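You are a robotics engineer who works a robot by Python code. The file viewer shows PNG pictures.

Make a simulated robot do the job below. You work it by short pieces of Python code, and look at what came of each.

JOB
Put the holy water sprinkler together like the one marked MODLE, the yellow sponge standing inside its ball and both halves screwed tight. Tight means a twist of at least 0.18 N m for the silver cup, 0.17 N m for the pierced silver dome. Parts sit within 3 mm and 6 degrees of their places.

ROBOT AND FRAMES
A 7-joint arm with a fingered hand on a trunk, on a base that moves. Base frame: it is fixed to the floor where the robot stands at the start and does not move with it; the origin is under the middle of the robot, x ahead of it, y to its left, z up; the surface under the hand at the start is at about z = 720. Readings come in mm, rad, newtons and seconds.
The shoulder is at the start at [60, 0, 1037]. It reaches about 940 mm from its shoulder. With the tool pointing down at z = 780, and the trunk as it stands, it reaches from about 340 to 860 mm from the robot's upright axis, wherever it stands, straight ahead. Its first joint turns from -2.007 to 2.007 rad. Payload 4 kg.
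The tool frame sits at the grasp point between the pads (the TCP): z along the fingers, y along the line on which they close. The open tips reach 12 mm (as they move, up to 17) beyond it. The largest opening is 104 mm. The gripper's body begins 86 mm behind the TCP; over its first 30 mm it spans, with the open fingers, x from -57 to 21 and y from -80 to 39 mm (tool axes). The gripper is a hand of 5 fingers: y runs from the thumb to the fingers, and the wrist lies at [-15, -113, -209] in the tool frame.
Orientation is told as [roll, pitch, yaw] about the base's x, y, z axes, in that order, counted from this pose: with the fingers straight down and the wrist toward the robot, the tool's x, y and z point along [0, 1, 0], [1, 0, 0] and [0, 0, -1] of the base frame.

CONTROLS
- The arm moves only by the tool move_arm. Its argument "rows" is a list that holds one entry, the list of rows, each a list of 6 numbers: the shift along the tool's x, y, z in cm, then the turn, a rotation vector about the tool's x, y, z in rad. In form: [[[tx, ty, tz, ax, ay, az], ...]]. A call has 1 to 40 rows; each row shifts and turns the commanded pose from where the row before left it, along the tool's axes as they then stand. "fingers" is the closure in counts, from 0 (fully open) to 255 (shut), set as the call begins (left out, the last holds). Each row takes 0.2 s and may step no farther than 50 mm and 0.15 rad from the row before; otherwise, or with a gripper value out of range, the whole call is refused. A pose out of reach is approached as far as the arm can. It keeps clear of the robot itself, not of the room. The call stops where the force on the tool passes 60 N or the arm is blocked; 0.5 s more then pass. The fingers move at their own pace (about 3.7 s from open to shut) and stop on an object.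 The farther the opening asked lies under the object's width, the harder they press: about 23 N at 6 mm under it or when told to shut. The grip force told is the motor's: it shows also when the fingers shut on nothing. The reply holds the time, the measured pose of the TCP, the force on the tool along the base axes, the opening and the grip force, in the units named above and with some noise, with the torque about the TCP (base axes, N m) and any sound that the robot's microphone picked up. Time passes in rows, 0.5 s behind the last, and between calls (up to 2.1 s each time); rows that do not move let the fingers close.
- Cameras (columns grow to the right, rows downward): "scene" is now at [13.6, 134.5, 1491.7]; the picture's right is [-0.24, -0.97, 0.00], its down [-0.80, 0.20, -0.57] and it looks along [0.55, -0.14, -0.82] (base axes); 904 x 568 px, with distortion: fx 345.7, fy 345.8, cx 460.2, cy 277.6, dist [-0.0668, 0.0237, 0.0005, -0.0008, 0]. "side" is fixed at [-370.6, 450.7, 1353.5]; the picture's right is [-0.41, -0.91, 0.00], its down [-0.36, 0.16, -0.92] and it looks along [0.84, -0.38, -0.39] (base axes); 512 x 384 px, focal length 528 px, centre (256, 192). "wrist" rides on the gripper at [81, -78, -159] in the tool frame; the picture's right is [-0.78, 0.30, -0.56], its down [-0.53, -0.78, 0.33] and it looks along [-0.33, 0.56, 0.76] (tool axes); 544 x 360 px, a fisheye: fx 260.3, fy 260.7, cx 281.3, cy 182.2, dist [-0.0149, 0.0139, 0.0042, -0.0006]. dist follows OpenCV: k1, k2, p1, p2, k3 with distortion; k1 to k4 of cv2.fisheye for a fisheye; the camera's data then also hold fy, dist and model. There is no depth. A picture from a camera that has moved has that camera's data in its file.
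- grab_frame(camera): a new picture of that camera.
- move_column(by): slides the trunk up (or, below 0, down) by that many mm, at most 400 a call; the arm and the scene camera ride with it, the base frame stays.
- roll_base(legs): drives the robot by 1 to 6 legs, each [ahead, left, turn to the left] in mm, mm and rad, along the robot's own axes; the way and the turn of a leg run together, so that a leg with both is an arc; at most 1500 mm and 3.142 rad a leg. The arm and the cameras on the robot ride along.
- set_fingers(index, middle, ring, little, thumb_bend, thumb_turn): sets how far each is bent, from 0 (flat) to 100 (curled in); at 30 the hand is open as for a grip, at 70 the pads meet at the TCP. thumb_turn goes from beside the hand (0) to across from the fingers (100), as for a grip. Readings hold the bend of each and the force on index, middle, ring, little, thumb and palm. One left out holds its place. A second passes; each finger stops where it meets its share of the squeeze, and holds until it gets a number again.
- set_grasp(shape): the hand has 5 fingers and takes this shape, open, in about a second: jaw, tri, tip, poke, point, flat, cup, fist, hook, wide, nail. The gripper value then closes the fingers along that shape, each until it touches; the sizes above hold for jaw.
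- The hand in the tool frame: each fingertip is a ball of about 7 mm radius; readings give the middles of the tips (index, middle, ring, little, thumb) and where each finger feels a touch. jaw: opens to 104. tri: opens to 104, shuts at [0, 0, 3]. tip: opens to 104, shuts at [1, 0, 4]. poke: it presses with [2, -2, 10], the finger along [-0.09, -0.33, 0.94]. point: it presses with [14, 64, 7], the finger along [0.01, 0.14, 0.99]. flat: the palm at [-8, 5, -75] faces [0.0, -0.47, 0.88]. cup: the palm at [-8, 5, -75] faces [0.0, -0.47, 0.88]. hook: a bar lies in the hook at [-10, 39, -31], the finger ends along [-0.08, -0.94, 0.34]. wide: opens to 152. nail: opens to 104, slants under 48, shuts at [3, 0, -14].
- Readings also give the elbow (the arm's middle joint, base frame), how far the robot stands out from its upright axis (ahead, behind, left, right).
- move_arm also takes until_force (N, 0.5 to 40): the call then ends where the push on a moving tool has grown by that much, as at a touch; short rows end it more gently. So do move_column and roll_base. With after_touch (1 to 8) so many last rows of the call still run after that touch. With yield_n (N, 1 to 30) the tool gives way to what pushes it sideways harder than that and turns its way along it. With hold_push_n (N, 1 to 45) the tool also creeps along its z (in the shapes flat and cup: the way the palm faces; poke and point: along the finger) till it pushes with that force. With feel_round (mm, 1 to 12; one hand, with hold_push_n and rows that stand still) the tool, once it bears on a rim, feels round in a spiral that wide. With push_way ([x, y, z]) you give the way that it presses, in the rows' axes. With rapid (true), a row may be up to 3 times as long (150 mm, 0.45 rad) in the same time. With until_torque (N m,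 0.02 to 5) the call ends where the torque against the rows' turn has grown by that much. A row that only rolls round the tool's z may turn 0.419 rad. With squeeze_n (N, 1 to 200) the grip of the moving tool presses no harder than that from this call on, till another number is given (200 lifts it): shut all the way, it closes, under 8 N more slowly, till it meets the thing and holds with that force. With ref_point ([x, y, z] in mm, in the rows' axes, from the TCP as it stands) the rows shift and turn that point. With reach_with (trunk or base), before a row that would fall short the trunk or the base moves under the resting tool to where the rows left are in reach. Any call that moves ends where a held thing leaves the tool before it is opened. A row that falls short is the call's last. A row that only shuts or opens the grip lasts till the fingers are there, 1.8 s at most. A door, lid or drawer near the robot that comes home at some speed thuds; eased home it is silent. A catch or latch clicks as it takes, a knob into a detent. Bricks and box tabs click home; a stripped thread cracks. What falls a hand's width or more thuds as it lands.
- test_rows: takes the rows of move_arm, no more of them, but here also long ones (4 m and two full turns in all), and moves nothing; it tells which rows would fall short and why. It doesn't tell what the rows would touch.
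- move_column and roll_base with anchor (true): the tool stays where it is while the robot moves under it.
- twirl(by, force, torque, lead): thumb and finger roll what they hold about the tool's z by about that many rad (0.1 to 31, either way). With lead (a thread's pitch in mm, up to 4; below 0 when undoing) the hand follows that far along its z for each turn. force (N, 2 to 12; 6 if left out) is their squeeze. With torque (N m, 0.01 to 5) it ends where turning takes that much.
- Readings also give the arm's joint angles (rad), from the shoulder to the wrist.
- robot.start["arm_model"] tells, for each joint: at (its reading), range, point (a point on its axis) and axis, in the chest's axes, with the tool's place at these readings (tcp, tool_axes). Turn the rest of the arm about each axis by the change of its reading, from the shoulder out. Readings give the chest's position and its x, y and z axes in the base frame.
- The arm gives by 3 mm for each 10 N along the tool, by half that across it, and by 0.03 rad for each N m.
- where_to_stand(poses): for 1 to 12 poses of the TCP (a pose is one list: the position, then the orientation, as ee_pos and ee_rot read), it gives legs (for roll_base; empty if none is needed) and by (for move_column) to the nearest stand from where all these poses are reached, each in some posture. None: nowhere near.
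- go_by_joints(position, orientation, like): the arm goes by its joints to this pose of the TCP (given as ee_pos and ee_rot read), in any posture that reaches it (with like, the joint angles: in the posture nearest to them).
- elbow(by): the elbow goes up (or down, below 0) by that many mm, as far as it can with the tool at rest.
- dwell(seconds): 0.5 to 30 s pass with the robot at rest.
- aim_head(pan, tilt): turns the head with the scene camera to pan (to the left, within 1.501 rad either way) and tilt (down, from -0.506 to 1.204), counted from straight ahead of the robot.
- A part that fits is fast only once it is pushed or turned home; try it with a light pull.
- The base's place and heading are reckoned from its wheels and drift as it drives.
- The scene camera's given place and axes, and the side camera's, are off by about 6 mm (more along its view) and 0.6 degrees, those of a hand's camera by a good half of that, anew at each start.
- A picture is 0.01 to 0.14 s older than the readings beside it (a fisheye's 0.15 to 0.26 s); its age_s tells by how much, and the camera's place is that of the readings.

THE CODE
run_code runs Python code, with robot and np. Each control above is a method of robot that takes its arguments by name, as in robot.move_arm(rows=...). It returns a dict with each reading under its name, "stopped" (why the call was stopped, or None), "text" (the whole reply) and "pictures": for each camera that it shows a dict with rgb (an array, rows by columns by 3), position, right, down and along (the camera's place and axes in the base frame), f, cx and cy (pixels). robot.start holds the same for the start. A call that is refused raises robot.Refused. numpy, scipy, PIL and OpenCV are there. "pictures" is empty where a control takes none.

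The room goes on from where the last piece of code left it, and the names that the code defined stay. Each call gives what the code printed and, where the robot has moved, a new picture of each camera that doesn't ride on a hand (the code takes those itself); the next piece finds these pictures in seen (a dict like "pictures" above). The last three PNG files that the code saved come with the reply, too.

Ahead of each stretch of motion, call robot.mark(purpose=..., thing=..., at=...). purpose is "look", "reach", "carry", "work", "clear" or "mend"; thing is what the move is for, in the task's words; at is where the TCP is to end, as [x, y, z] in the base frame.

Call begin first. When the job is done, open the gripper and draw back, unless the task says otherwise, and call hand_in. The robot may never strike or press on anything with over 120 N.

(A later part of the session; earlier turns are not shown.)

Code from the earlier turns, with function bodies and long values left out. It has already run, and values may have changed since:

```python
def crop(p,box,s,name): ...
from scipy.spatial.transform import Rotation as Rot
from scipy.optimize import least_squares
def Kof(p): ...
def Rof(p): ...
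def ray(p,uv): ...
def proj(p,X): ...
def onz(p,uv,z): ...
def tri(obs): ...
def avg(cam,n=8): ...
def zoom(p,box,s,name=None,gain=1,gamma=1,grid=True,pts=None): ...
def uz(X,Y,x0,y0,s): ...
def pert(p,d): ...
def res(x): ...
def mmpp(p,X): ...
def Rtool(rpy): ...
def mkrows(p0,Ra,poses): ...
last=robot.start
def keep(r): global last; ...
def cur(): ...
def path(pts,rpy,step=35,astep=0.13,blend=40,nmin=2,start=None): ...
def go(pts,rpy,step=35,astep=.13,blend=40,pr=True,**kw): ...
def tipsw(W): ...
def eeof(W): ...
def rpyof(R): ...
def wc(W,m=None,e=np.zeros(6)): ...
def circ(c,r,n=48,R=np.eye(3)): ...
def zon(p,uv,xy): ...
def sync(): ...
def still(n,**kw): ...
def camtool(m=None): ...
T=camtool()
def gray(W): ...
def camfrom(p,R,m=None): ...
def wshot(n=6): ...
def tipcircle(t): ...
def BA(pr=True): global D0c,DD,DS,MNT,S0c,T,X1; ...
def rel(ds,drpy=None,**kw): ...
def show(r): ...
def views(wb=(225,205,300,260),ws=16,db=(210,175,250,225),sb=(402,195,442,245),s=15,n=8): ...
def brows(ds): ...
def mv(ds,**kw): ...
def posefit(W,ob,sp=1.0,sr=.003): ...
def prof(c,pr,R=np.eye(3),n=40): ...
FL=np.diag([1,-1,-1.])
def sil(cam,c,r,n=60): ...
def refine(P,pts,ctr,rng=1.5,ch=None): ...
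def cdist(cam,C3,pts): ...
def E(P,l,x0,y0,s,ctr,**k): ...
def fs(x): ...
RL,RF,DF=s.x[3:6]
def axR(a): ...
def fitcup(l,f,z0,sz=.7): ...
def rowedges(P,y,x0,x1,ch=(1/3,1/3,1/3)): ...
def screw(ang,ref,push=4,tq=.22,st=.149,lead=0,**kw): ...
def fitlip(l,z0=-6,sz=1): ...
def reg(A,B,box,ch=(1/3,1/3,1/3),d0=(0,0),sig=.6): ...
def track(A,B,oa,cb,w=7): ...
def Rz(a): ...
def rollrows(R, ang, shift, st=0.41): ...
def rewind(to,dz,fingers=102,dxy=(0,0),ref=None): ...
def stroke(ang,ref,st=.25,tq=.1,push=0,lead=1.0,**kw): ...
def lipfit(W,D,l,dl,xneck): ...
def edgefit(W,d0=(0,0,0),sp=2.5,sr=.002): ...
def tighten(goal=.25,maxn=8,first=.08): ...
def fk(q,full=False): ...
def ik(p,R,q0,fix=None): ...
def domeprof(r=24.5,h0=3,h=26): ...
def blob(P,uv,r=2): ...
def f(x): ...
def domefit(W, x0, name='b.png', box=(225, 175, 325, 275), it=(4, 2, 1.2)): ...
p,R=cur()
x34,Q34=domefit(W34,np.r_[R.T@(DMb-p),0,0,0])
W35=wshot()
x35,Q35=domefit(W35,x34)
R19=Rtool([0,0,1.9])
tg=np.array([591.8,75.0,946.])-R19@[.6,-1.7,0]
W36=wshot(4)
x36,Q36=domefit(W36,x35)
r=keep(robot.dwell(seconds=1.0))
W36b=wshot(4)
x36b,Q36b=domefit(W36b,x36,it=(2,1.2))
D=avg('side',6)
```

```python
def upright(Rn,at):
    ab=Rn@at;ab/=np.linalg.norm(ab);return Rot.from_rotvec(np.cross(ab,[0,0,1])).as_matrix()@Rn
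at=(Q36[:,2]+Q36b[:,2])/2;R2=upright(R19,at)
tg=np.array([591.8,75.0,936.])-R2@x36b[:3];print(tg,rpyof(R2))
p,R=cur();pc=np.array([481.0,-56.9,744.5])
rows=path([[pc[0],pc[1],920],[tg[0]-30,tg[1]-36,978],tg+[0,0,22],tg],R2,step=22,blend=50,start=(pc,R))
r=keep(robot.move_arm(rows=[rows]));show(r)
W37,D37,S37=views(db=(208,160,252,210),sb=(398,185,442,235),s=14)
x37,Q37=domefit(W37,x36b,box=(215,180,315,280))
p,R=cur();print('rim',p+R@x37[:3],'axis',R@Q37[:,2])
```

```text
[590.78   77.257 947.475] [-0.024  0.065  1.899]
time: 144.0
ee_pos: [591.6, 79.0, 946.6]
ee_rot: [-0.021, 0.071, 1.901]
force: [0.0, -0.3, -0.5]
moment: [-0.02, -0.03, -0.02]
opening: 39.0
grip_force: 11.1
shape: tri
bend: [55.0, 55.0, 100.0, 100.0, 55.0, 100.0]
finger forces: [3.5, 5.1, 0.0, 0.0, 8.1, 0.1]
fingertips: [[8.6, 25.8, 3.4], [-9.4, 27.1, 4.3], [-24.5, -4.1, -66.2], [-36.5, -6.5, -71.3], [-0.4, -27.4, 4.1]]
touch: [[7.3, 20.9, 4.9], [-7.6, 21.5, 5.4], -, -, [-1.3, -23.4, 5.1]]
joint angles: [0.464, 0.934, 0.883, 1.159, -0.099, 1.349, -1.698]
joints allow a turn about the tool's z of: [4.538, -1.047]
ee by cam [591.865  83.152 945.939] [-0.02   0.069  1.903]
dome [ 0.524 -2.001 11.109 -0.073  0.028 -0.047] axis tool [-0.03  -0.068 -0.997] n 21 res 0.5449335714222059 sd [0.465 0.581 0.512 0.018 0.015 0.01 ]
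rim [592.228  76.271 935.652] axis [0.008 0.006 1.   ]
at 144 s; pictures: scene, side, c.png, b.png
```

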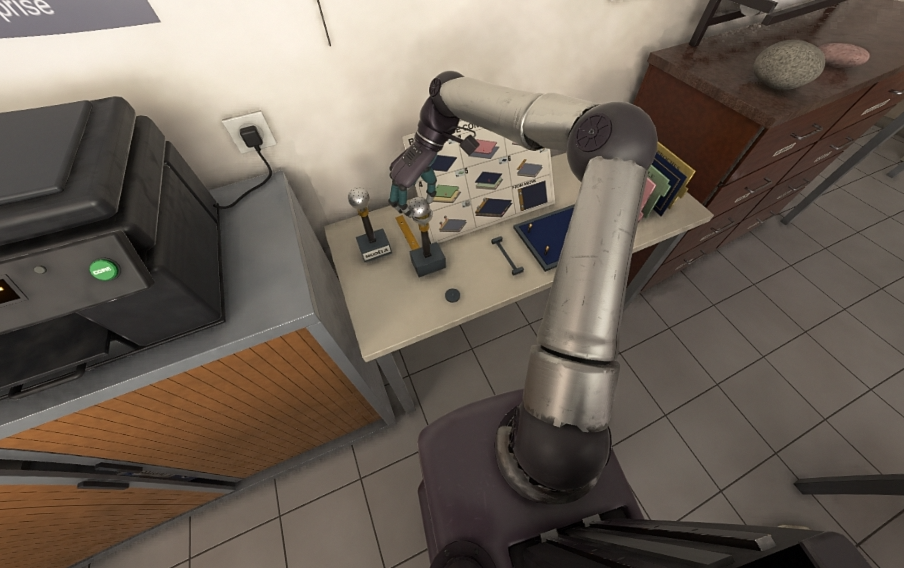

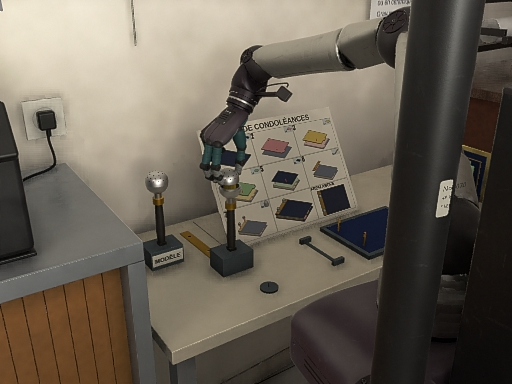

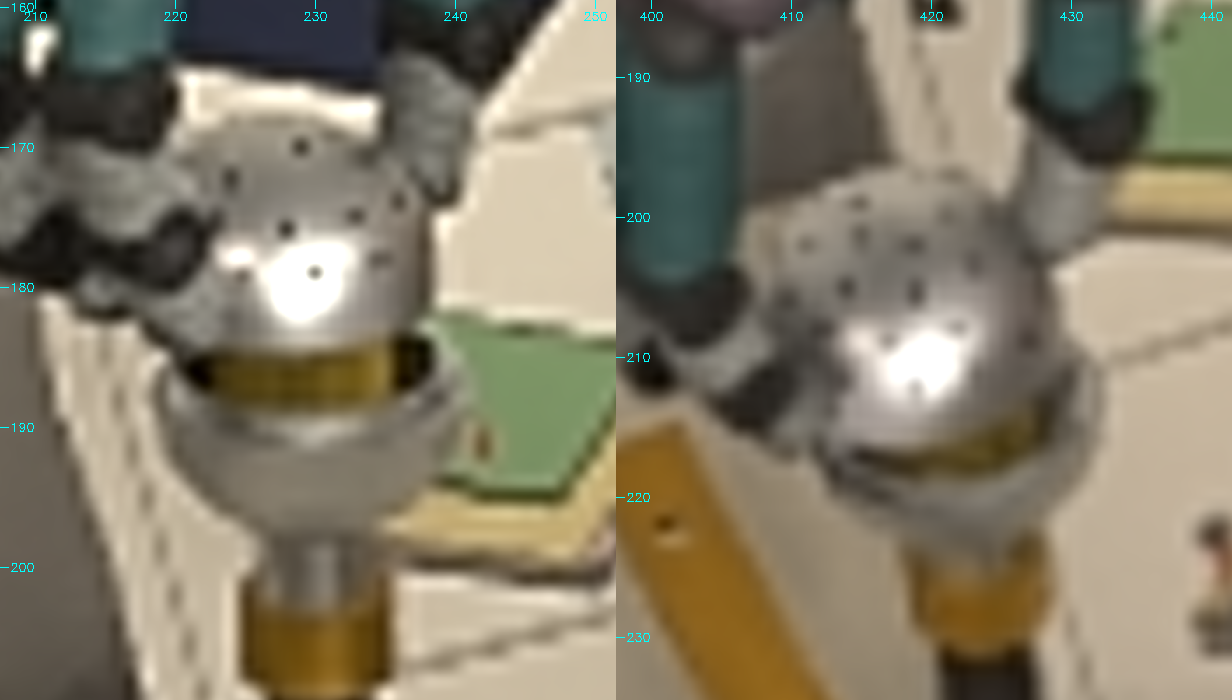

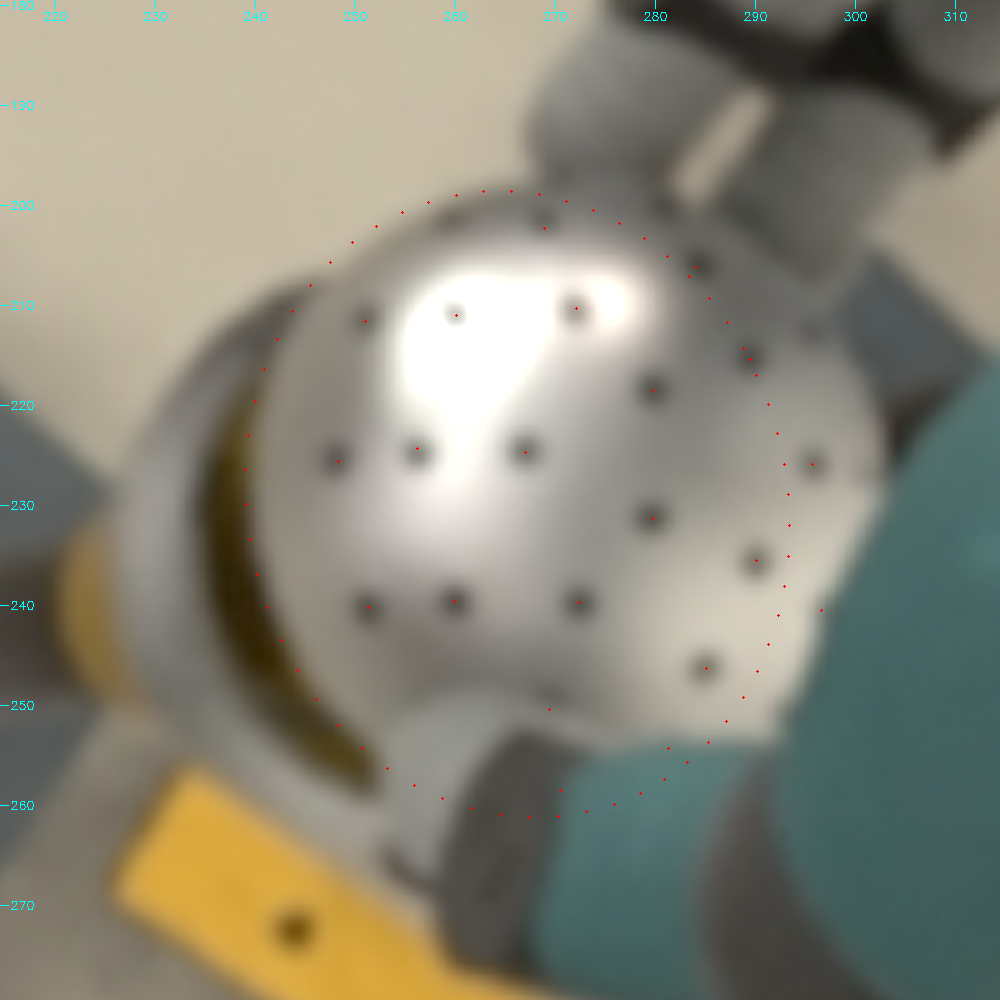

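```python
def cupoff(W,x,pts,ctr,zlip=922.3):
    p,R=W['rd'];l=E(W,pts,215,180,10,ctr);C_=camfrom(p,R)
    s=least_squares(lambda u:cdist(C_,circ([u[0],u[1],zlip],RL,120),l),[591,75],loss='soft_l1',f_scale=.3);d=np.r_[s.x,zlip]-(p+R@x[:3]);print('lip',s.x,s.fun.round(1),'lip - rim',d);return d
d=cupoff(W37,x37,[(245,390),(220,430),(203,490),(202,560),(220,640),(260,710),(310,765),(360,795)],(400,560))
mv([[d[0]/4,-1.3,-2]]*3,until_force=2)
W38,D38,S38=views(db=(208,160,252,210),sb=(398,185,442,235),s=14)
x38,Q38=domefit(W38,x37,box=(215,180,315,280),it=(2,1.2))
```

```text
lip [592.091  71.247] [ 0.   0.6  0.5 -1.  -1.3 -0.3  0.4  0.7] lip - rim [ -0.137  -5.024 -13.352]
time: 145.0
ee_pos: [591.5, 73.2, 941.9]
ee_rot: [-0.021, 0.071, 1.901]
force: [0.4, 0.5, -0.8]
moment: [0.04, 0.0, 0.01]
opening: 39.0
grip_force: 11.2
shape: tri
bend: [55.0, 55.0, 100.0, 100.0, 55.0, 100.0]
finger forces: [3.5, 5.1, 0.1, 0.0, 8.1, 0.0]
fingertips: [[8.6, 25.8, 3.4], [-9.4, 27.1, 4.3], [-24.5, -4.1, -66.2], [-36.5, -6.5, -71.3], [-0.4, -27.4, 4.1]]
touch: [[7.2, 21.6, 5.1], [-7.4, 22.5, 5.6], -, -, [-1.0, -23.5, 5.2]]
joint angles: [0.476, 0.939, 0.88, 1.166, -0.103, 1.346, -1.71]
joints allow a turn about the tool's z of: [4.887, -1.396]
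ee by cam [591.519  77.116 940.931] [-0.02   0.067  1.903]
dome [ 0.284 -2.07  11.181 -0.068  0.02  -0.043] axis tool [-0.023 -0.064 -0.998] n 21 res 0.543341213408155 sd [0.461 0.579 0.495 0.019 0.015 0.011]
at 145 s; pictures: scene, side, c.png, b.png
```

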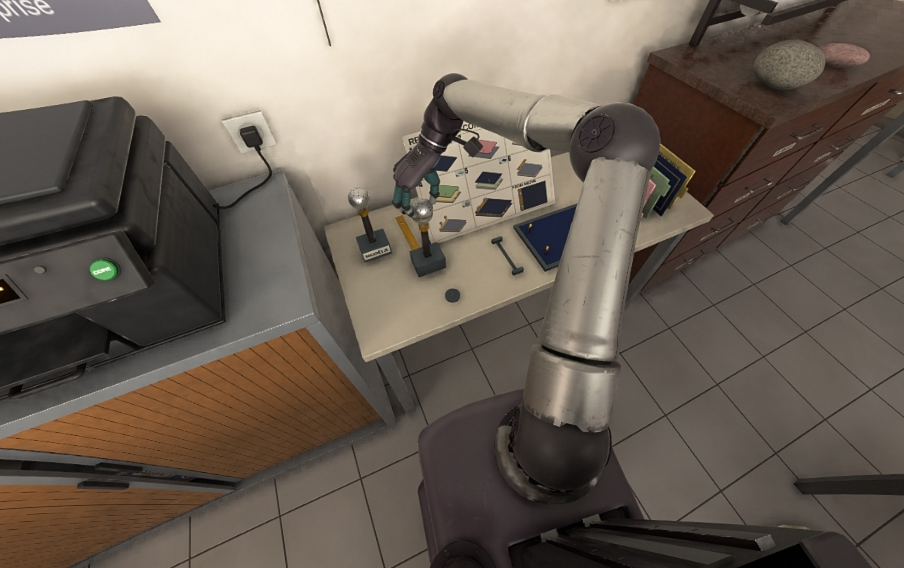

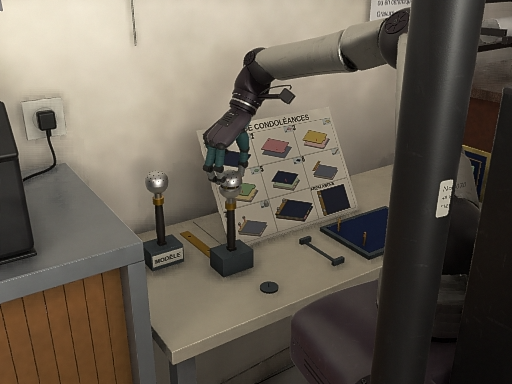

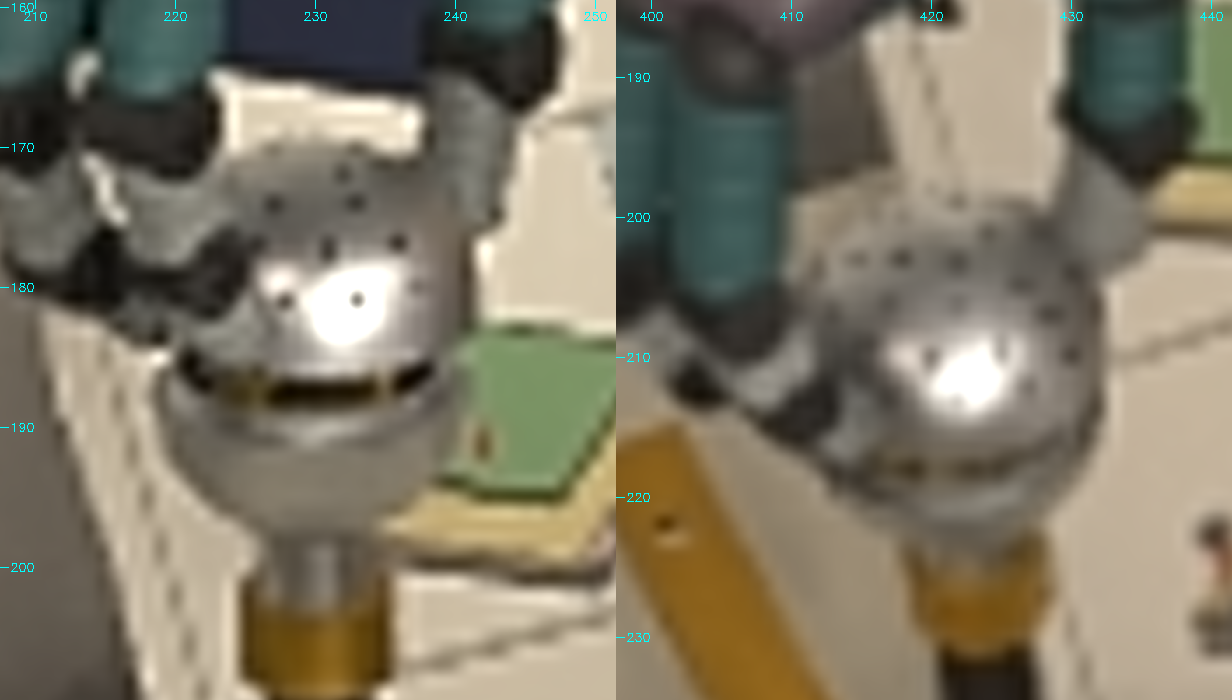

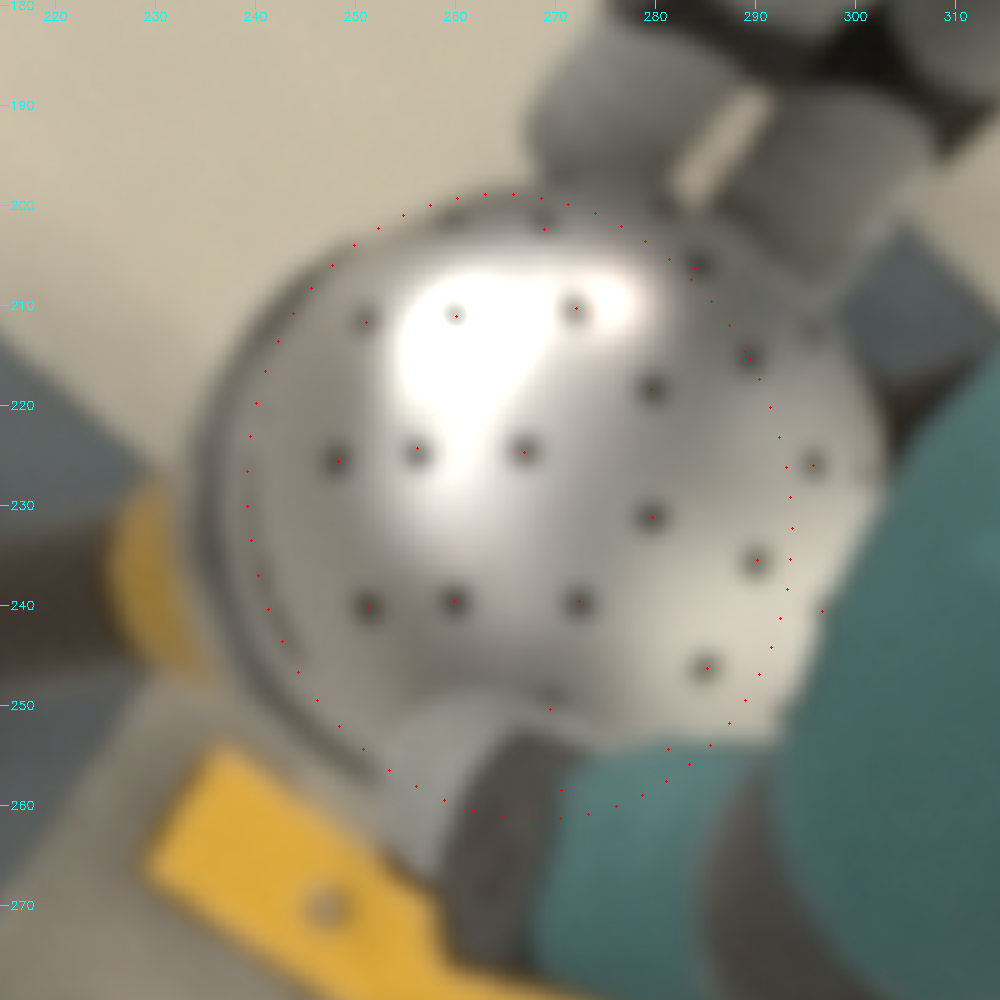

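```python
mv([[0,.3,-2],[0,.3,-2],[0,0,-1.5]]+[[0,0,-.9]]*12,until_force=3)
W39,D39,S39=views(db=(208,160,252,210),sb=(398,185,442,235),s=14)
x39,Q39=domefit(W39,x38,box=(215,180,315,280))
p,R=cur();print('rim',p+R@x39[:3],'axis',R@Q39[:,2],'by cam',W39['ee'][0]+R@x39[:3])
```

```text
time: 147.3
ee_pos: [591.6, 74.6, 933.3]
ee_rot: [-0.021, 0.071, 1.901]
force: [0.2, 0.0, -0.5]
moment: [-0.03, 0.0, -0.06]
opening: 39.6
grip_force: 10.7
shape: tri
bend: [55.0, 55.0, 100.0, 100.0, 54.0, 100.0]
finger forces: [3.4, 5.2, 0.0, 0.1, 7.9, 0.1]
fingertips: [[8.6, 25.8, 3.4], [-9.4, 27.1, 4.3], [-24.5, -4.1, -66.2], [-36.5, -6.5, -71.3], [-0.4, -27.4, 4.1]]
touch: [[6.3, 21.1, 4.7], [-7.7, 21.8, 5.0], -, -, [-1.0, -22.7, 4.5]]
joint angles: [0.475, 0.949, 0.874, 1.171, -0.106, 1.33, -1.716]
joints allow a turn about the tool's z of: [4.887, -1.396]
stopped in row 9: the force on the tool changed by as much as was asked; the commanded pose now lies on the row's line, as far along as the tool got
ee by cam [591.452  76.738 933.014] [-0.021  0.07   1.902]
dome [ 0.4   -2.029 11.158 -0.067  0.026 -0.047] axis tool [-0.029 -0.062 -0.998] n 21 res 0.5393530907909394 sd [0.441 0.54  0.502 0.016 0.014 0.009]
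rim [592.356  71.883 922.308] axis [0.004 0.011 1.   ] by cam [592.208  74.021 922.023]
at 147 s; pictures: scene, side, c.png, b.png
```

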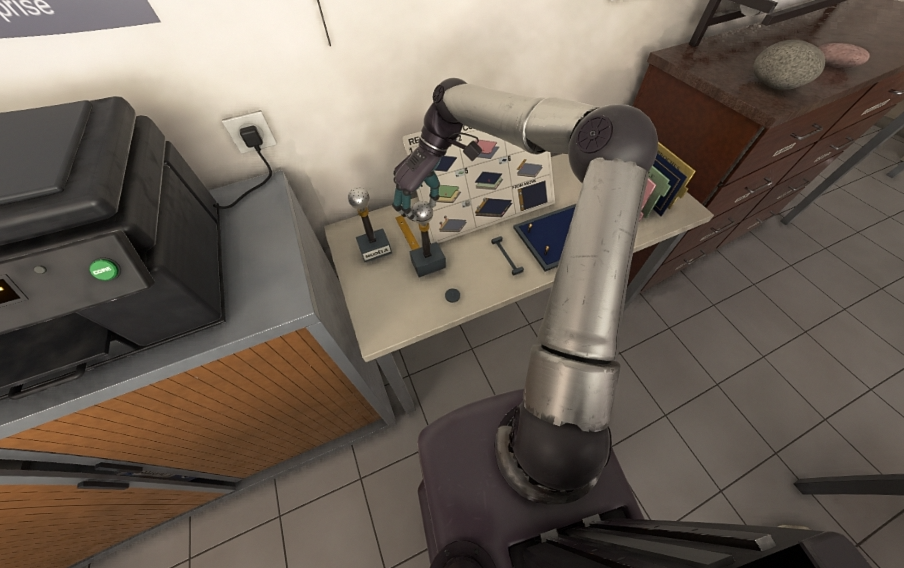

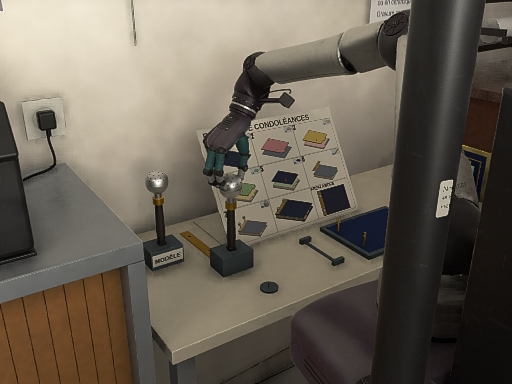

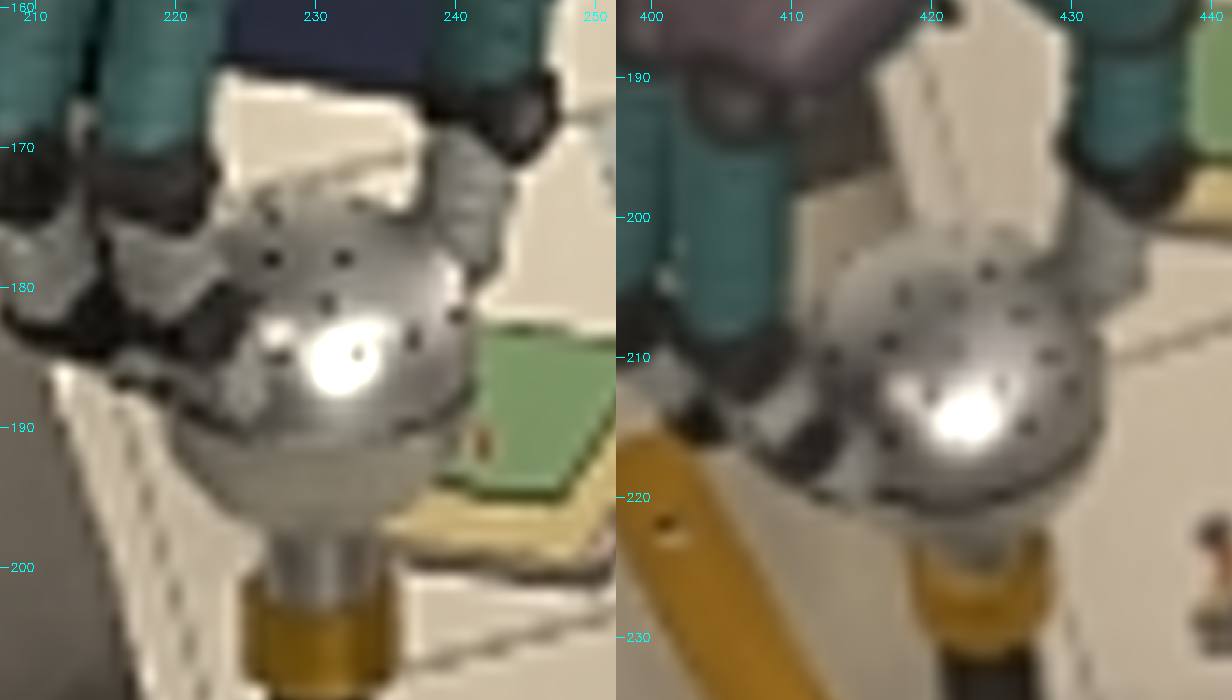

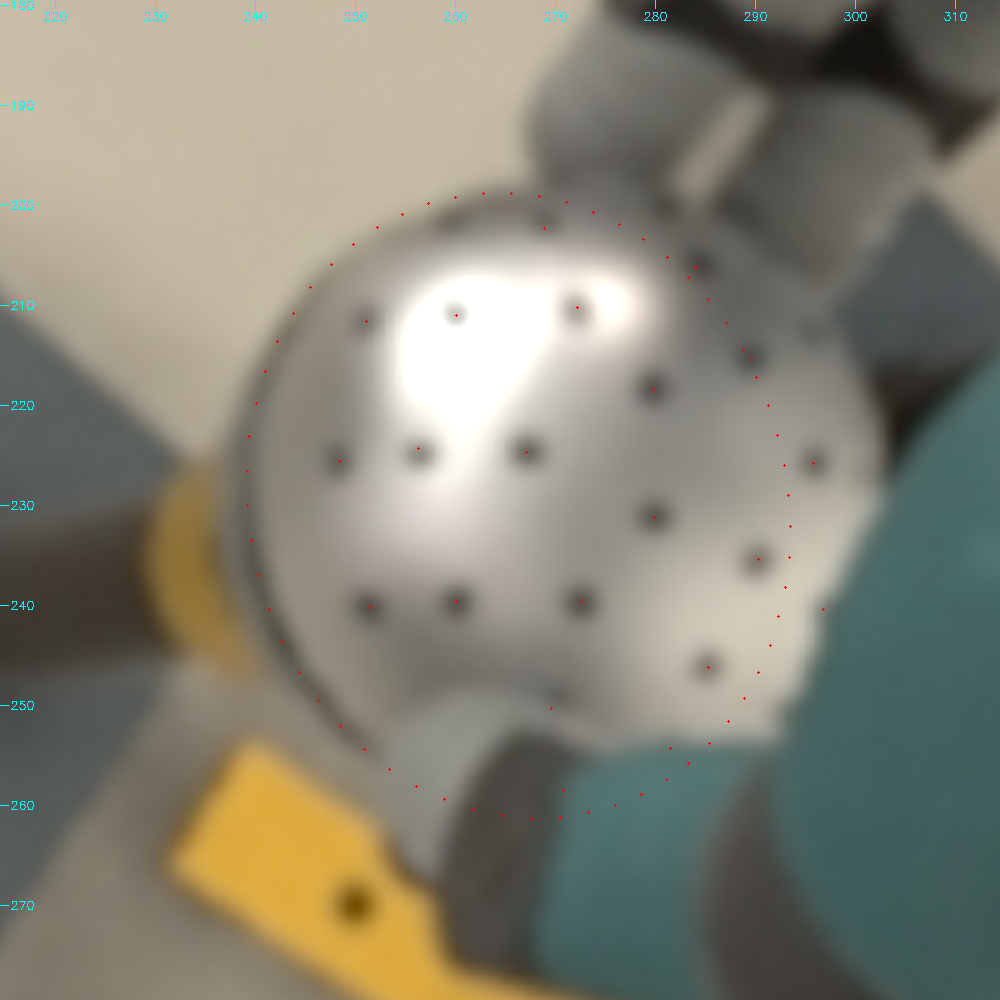

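```python
robot.mark(purpose='work',thing='pierced silver dome',at=[592,75,931])
screw(3.87,np.array([-.8,-1.6,11.]),push=2.5,tq=.1)
W40,D40,S40=views(db=(208,160,252,210),sb=(398,185,442,235),s=14)
x40,Q40=domefit(W40,x39,box=(215,180,315,280))
p,R=cur();print('rim',p+R@x40[:3],'axis',R@Q40[:,2],'by cam',W40['ee'][0]+R@x40[:3],last['elbow'])
```

```text
time: 153.1
ee_pos: [593.4, 70.3, 933.3]
ee_rot: [-0.027, 0.072, -1.968]
force: [0.3, -0.3, 2.4]
moment: [-0.04, -0.02, 0.03]
opening: 37.7
grip_force: 11.1
shape: tri
bend: [56.0, 55.0, 100.0, 100.0, 55.0, 100.0]
finger forces: [3.7, 4.5, 0.1, 0.0, 8.6, 0.0]
fingertips: [[9.0, 24.7, 4.2], [-9.8, 26.0, 5.2], [-24.5, -4.1, -66.2], [-36.5, -6.5, -71.3], [0.1, -29.2, 3.5]]
touch: [[5.9, 19.7, 6.5], [-8.3, 21.9, 5.6], -, -, [-0.3, -23.5, 4.2]]
joint angles: [-0.658, 0.939, -0.752, 1.107, 0.089, 1.555, 2.007]
joints allow a turn about the tool's z of: [0.873, -4.887]
ref at [593.311  72.924 922.469]
ee by cam [592.133  72.311 932.57 ] [-0.024  0.072 -1.968]
dome [ 0.558 -2.27  11.684 -0.076  0.054 -0.071] axis tool [-0.057 -0.069 -0.996] n 18 res 0.6629769200429791 sd [0.549 0.448 0.6   0.016 0.018 0.009]
rim [594.825  73.07  921.799] axis [-0.029  0.009  1.   ] by cam [593.558  75.08  921.069] [284.2, 171.9, 1244.0]
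at 153 s; pictures: scene, side, c.png, b.png
```

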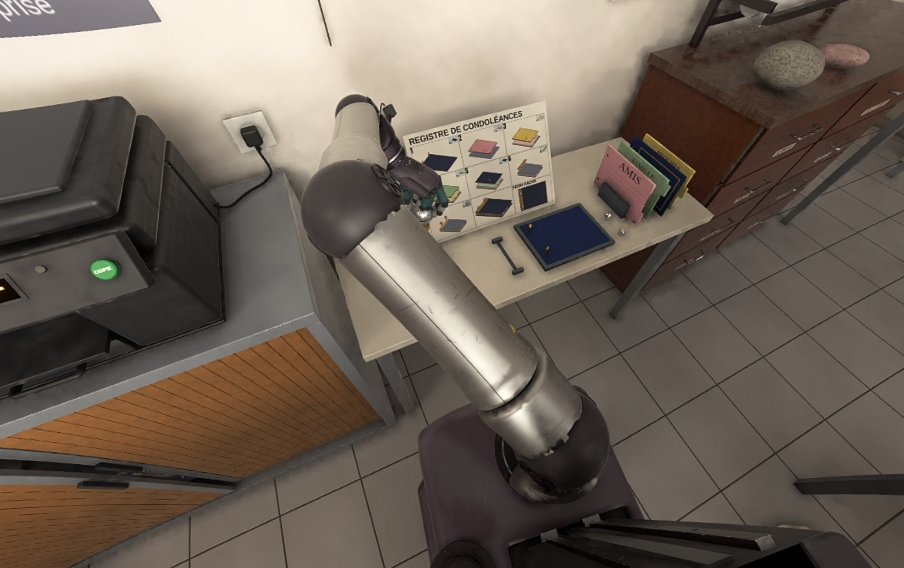

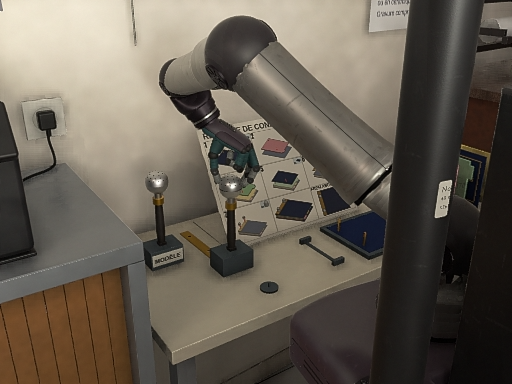

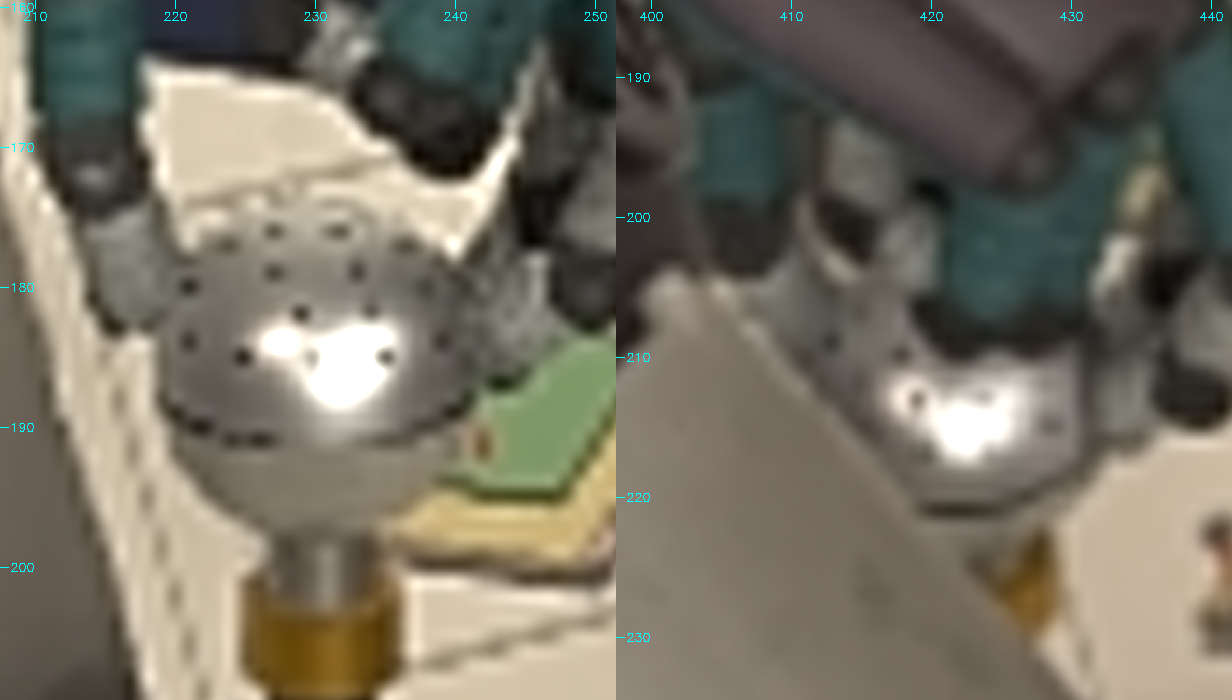

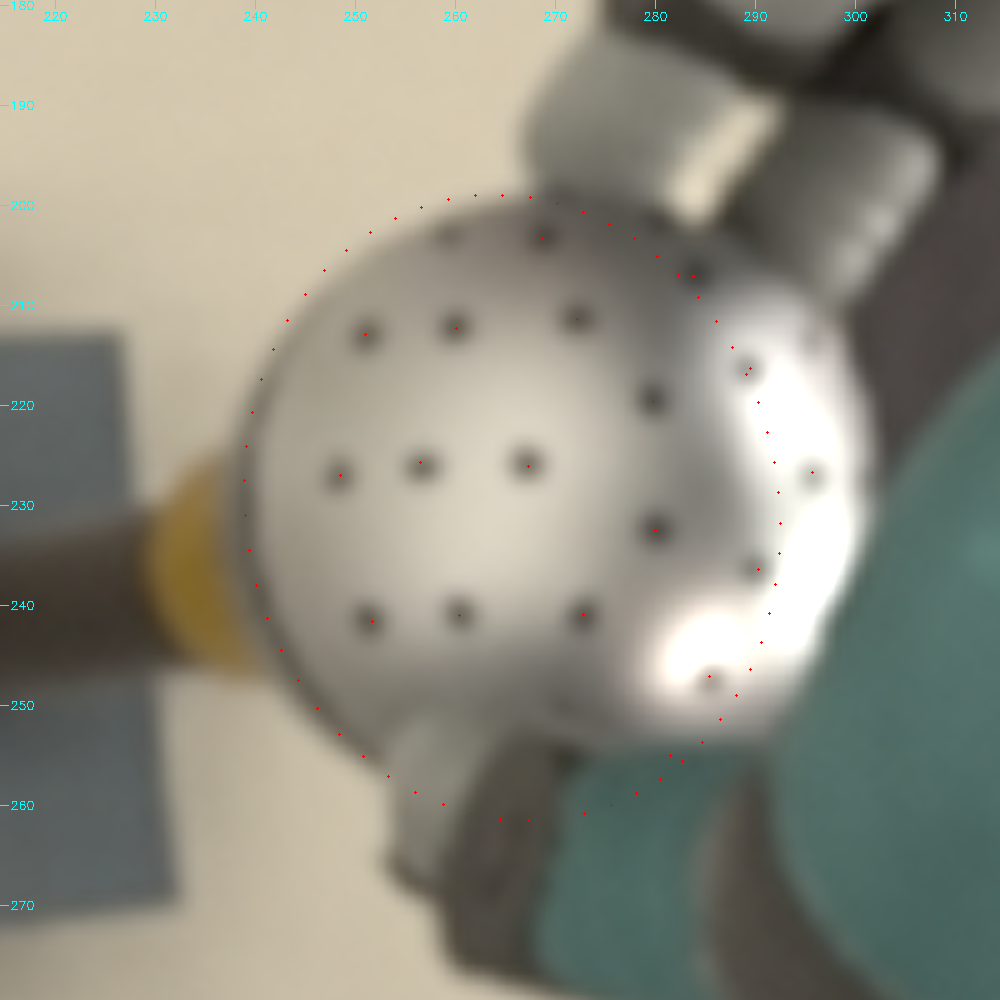

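```python
r=keep(robot.move_arm(rows=[[[0.]*6]],fingers=95));print(r['opening'],r['finger forces'],r['ee_pos'])
p,R=cur();y=last['ee_rot'][2];Rv=Rtool([0,0,y]);q=np.array([-.8,-1.6,11.])
REF=[-1.2,-1.6,0]
p2=p+R@q-Rv@[REF[0],REF[1],11];dz=np.clip(931-p2[2],-3,3)
sh=Rv@REF-R19@REF+[0,.7,dz];print(p2-p,sh)
rows=mkrows(p,R,[(p2,Rv)])+rollrows(Rv,-(1.9-y),sh)
r=keep(robot.move_arm(rows=[rows]));show(r)
W41,D41,S41=views(wb=(215,180,315,280),ws=10,db=(208,160,252,210),sb=(398,185,442,235),s=14)
zoom(W41,(215,180,315,280),10,'b.png',gain=1.9,gamma=.75,pts=proj(T,prof([0,-1.8,9.3],[(25,0),(7.69,26.3)],FL)))
```

```text
65.9 [0.1, 0.1, 0.0, 0.0, 0.0, 0.0] [593.4, 70.2, 932.1]
[0.423 0.686 0.169] [-2.142  3.765 -1.269]
time: 159.3
ee_pos: [592.9, 73.5, 930.5]
ee_rot: [-0.001, 0.003, 1.902]
force: [-0.1, 0.3, 0.3]
moment: [0.01, -0.05, 0.0]
opening: 65.9
grip_force: 0.1
shape: tri
bend: [45.0, 45.0, 95.0, 96.0, 45.0, 99.0]
finger forces: [0.0, 0.0, 0.0, 0.0, 0.0, 0.0]
fingertips: [[9.6, 40.3, 3.7], [-7.9, 39.9, 4.2], [-25.9, -6.8, -56.3], [-36.8, -9.2, -61.9], [0.0, -41.7, 2.7]]
joint angles: [0.449, 0.962, 0.798, 1.127, 0.002, 1.374, -1.773]
joints allow a turn about the tool's z of: [4.538, -1.047]
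ee by cam [592.832  77.431 930.74 ] [-0.001  0.002  1.902]
at 159 s; pictures: scene, side, c.png, b.png
```

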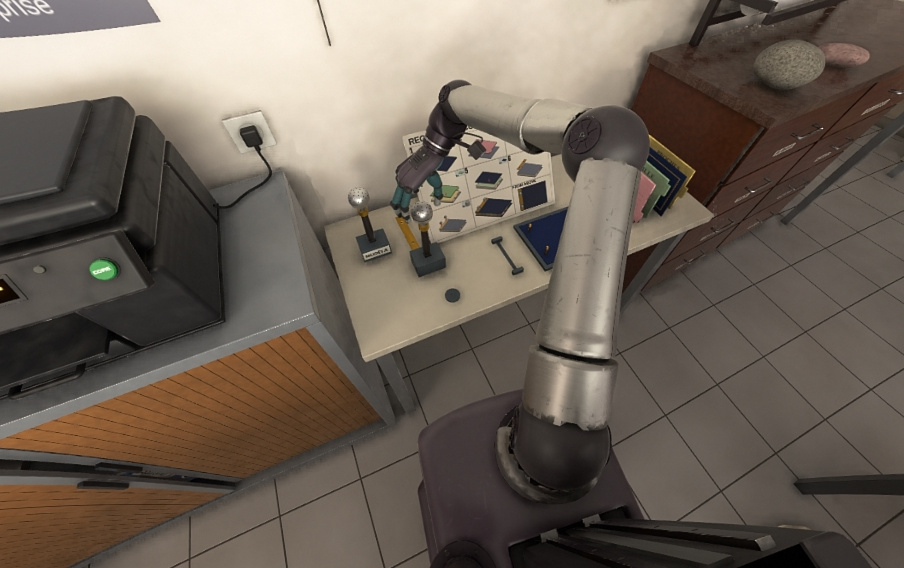

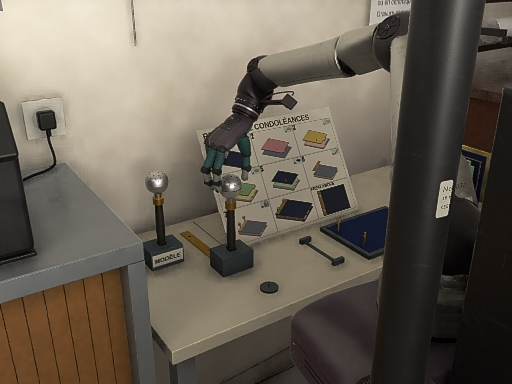

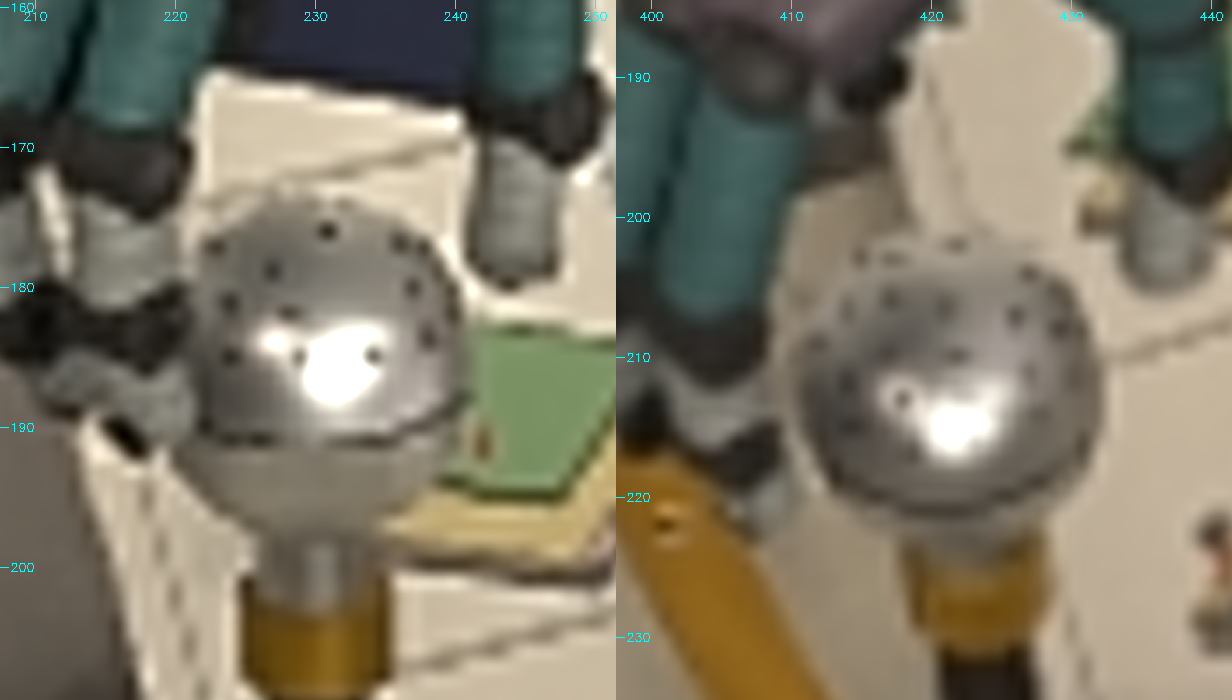

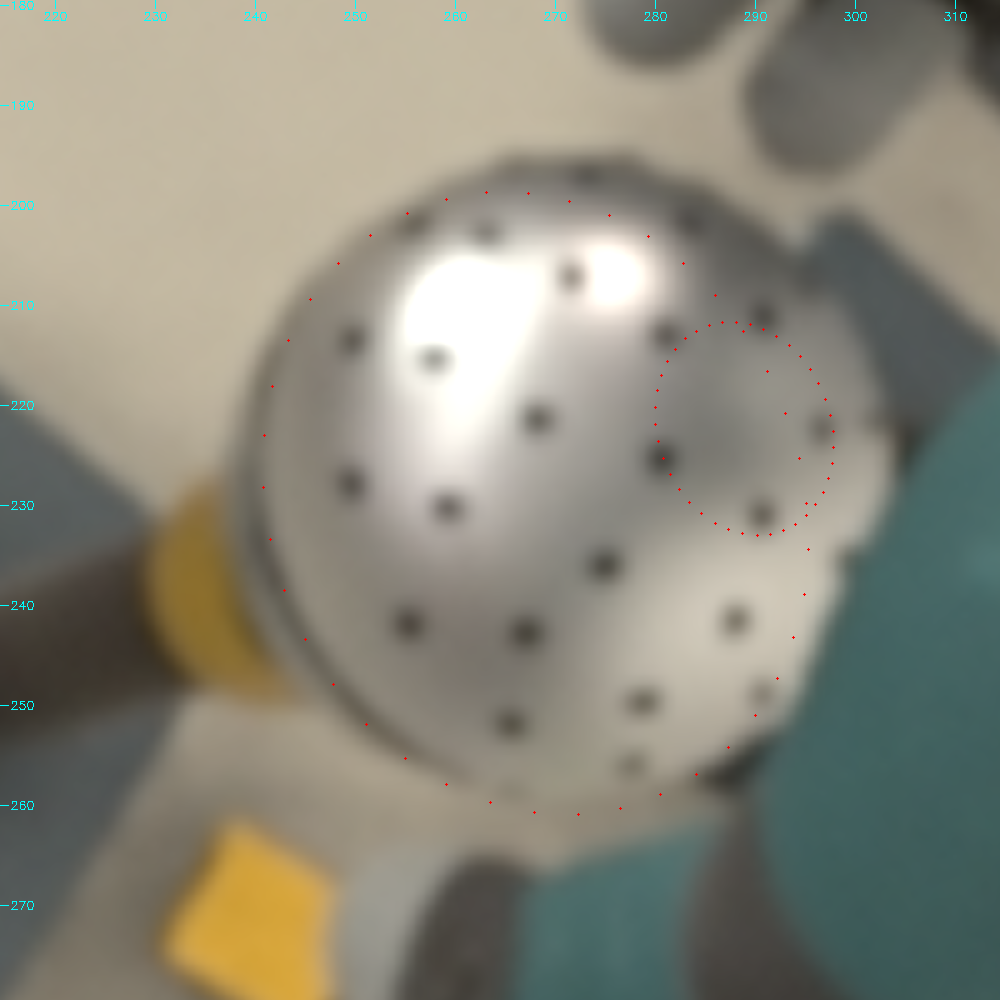

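```python
mv([[-.6,0,-.7]]+[[0,0,0]]*5,fingers=255,squeeze_n=14)
Wa=wshot(3)
assert min(np.array(last['finger forces'])[[0,1,4]])>1.5 and abs(last['force'][2])<5
stroke(4.0,REF,st=.2,tq=.1,push=2.5,lead=0)
W42,D42,S42=views(wb=(215,180,315,280),ws=10,db=(208,160,252,210),sb=(398,185,442,235),s=14);print(last['elbow'])
```

```text
time: 161.8
ee_pos: [592.5, 76.0, 930.4]
ee_rot: [-0.001, 0.004, 1.9]
force: [0.2, -0.4, 0.7]
mean force: [0.04, -0.47, 0.3]
moment: [-0.05, -0.03, 0.01]
opening: 38.9
grip_force: 14.2
shape: tri
bend: [55.0, 55.0, 100.0, 100.0, 55.0, 100.0]
finger forces: [6.6, 7.3, 0.0, 0.0, 13.6, 0.1]
fingertips: [[9.0, 26.0, 4.5], [-9.0, 27.6, 4.2], [-25.0, -6.5, -64.1], [-35.9, -7.1, -69.8], [-0.4, -30.2, 3.7]]
touch: [[7.0, 20.8, 4.8], [-7.9, 22.8, 4.0], -, -, [-1.9, -25.7, 4.0]]
joint angles: [0.447, 0.96, 0.798, 1.134, 0.002, 1.367, -1.772]
joints allow a turn about the tool's z of: [4.538, -1.047]
ee by cam [592.372  78.625 929.883] [-0.004  0.003  1.902]
time: 166.3
ee_pos: [594.7, 72.3, 927.7]
ee_rot: [0.011, 0.001, -2.099]
force: [-0.4, 0.1, 2.4]
moment: [0.03, 0.01, 0.05]
opening: 38.8
grip_force: 14.3
shape: tri
bend: [55.0, 55.0, 100.0, 100.0, 55.0, 100.0]
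finger forces: [6.9, 7.2, 0.0, 0.0, 13.1, 0.0]
fingertips: [[9.0, 26.0, 4.5], [-9.1, 26.5, 3.4], [-24.3, -5.4, -65.3], [-36.9, -4.8, -70.4], [-0.4, -30.2, 3.7]]
touch: [[6.9, 21.2, 3.8], [-7.8, 21.9, 4.2], -, -, [-1.7, -25.8, 4.5]]
joint angles: [-0.749, 1.121, -1.07, 1.019, 0.337, 1.693, 2.004]
joints allow a turn about the tool's z of: [0.524, -5.061]
ee by cam [592.914  73.378 929.143] [ 0.012  0.002 -2.099]
[289.7, 215.5, 1187.7]
at 166 s; pictures: scene, side, b.png, c.png
```

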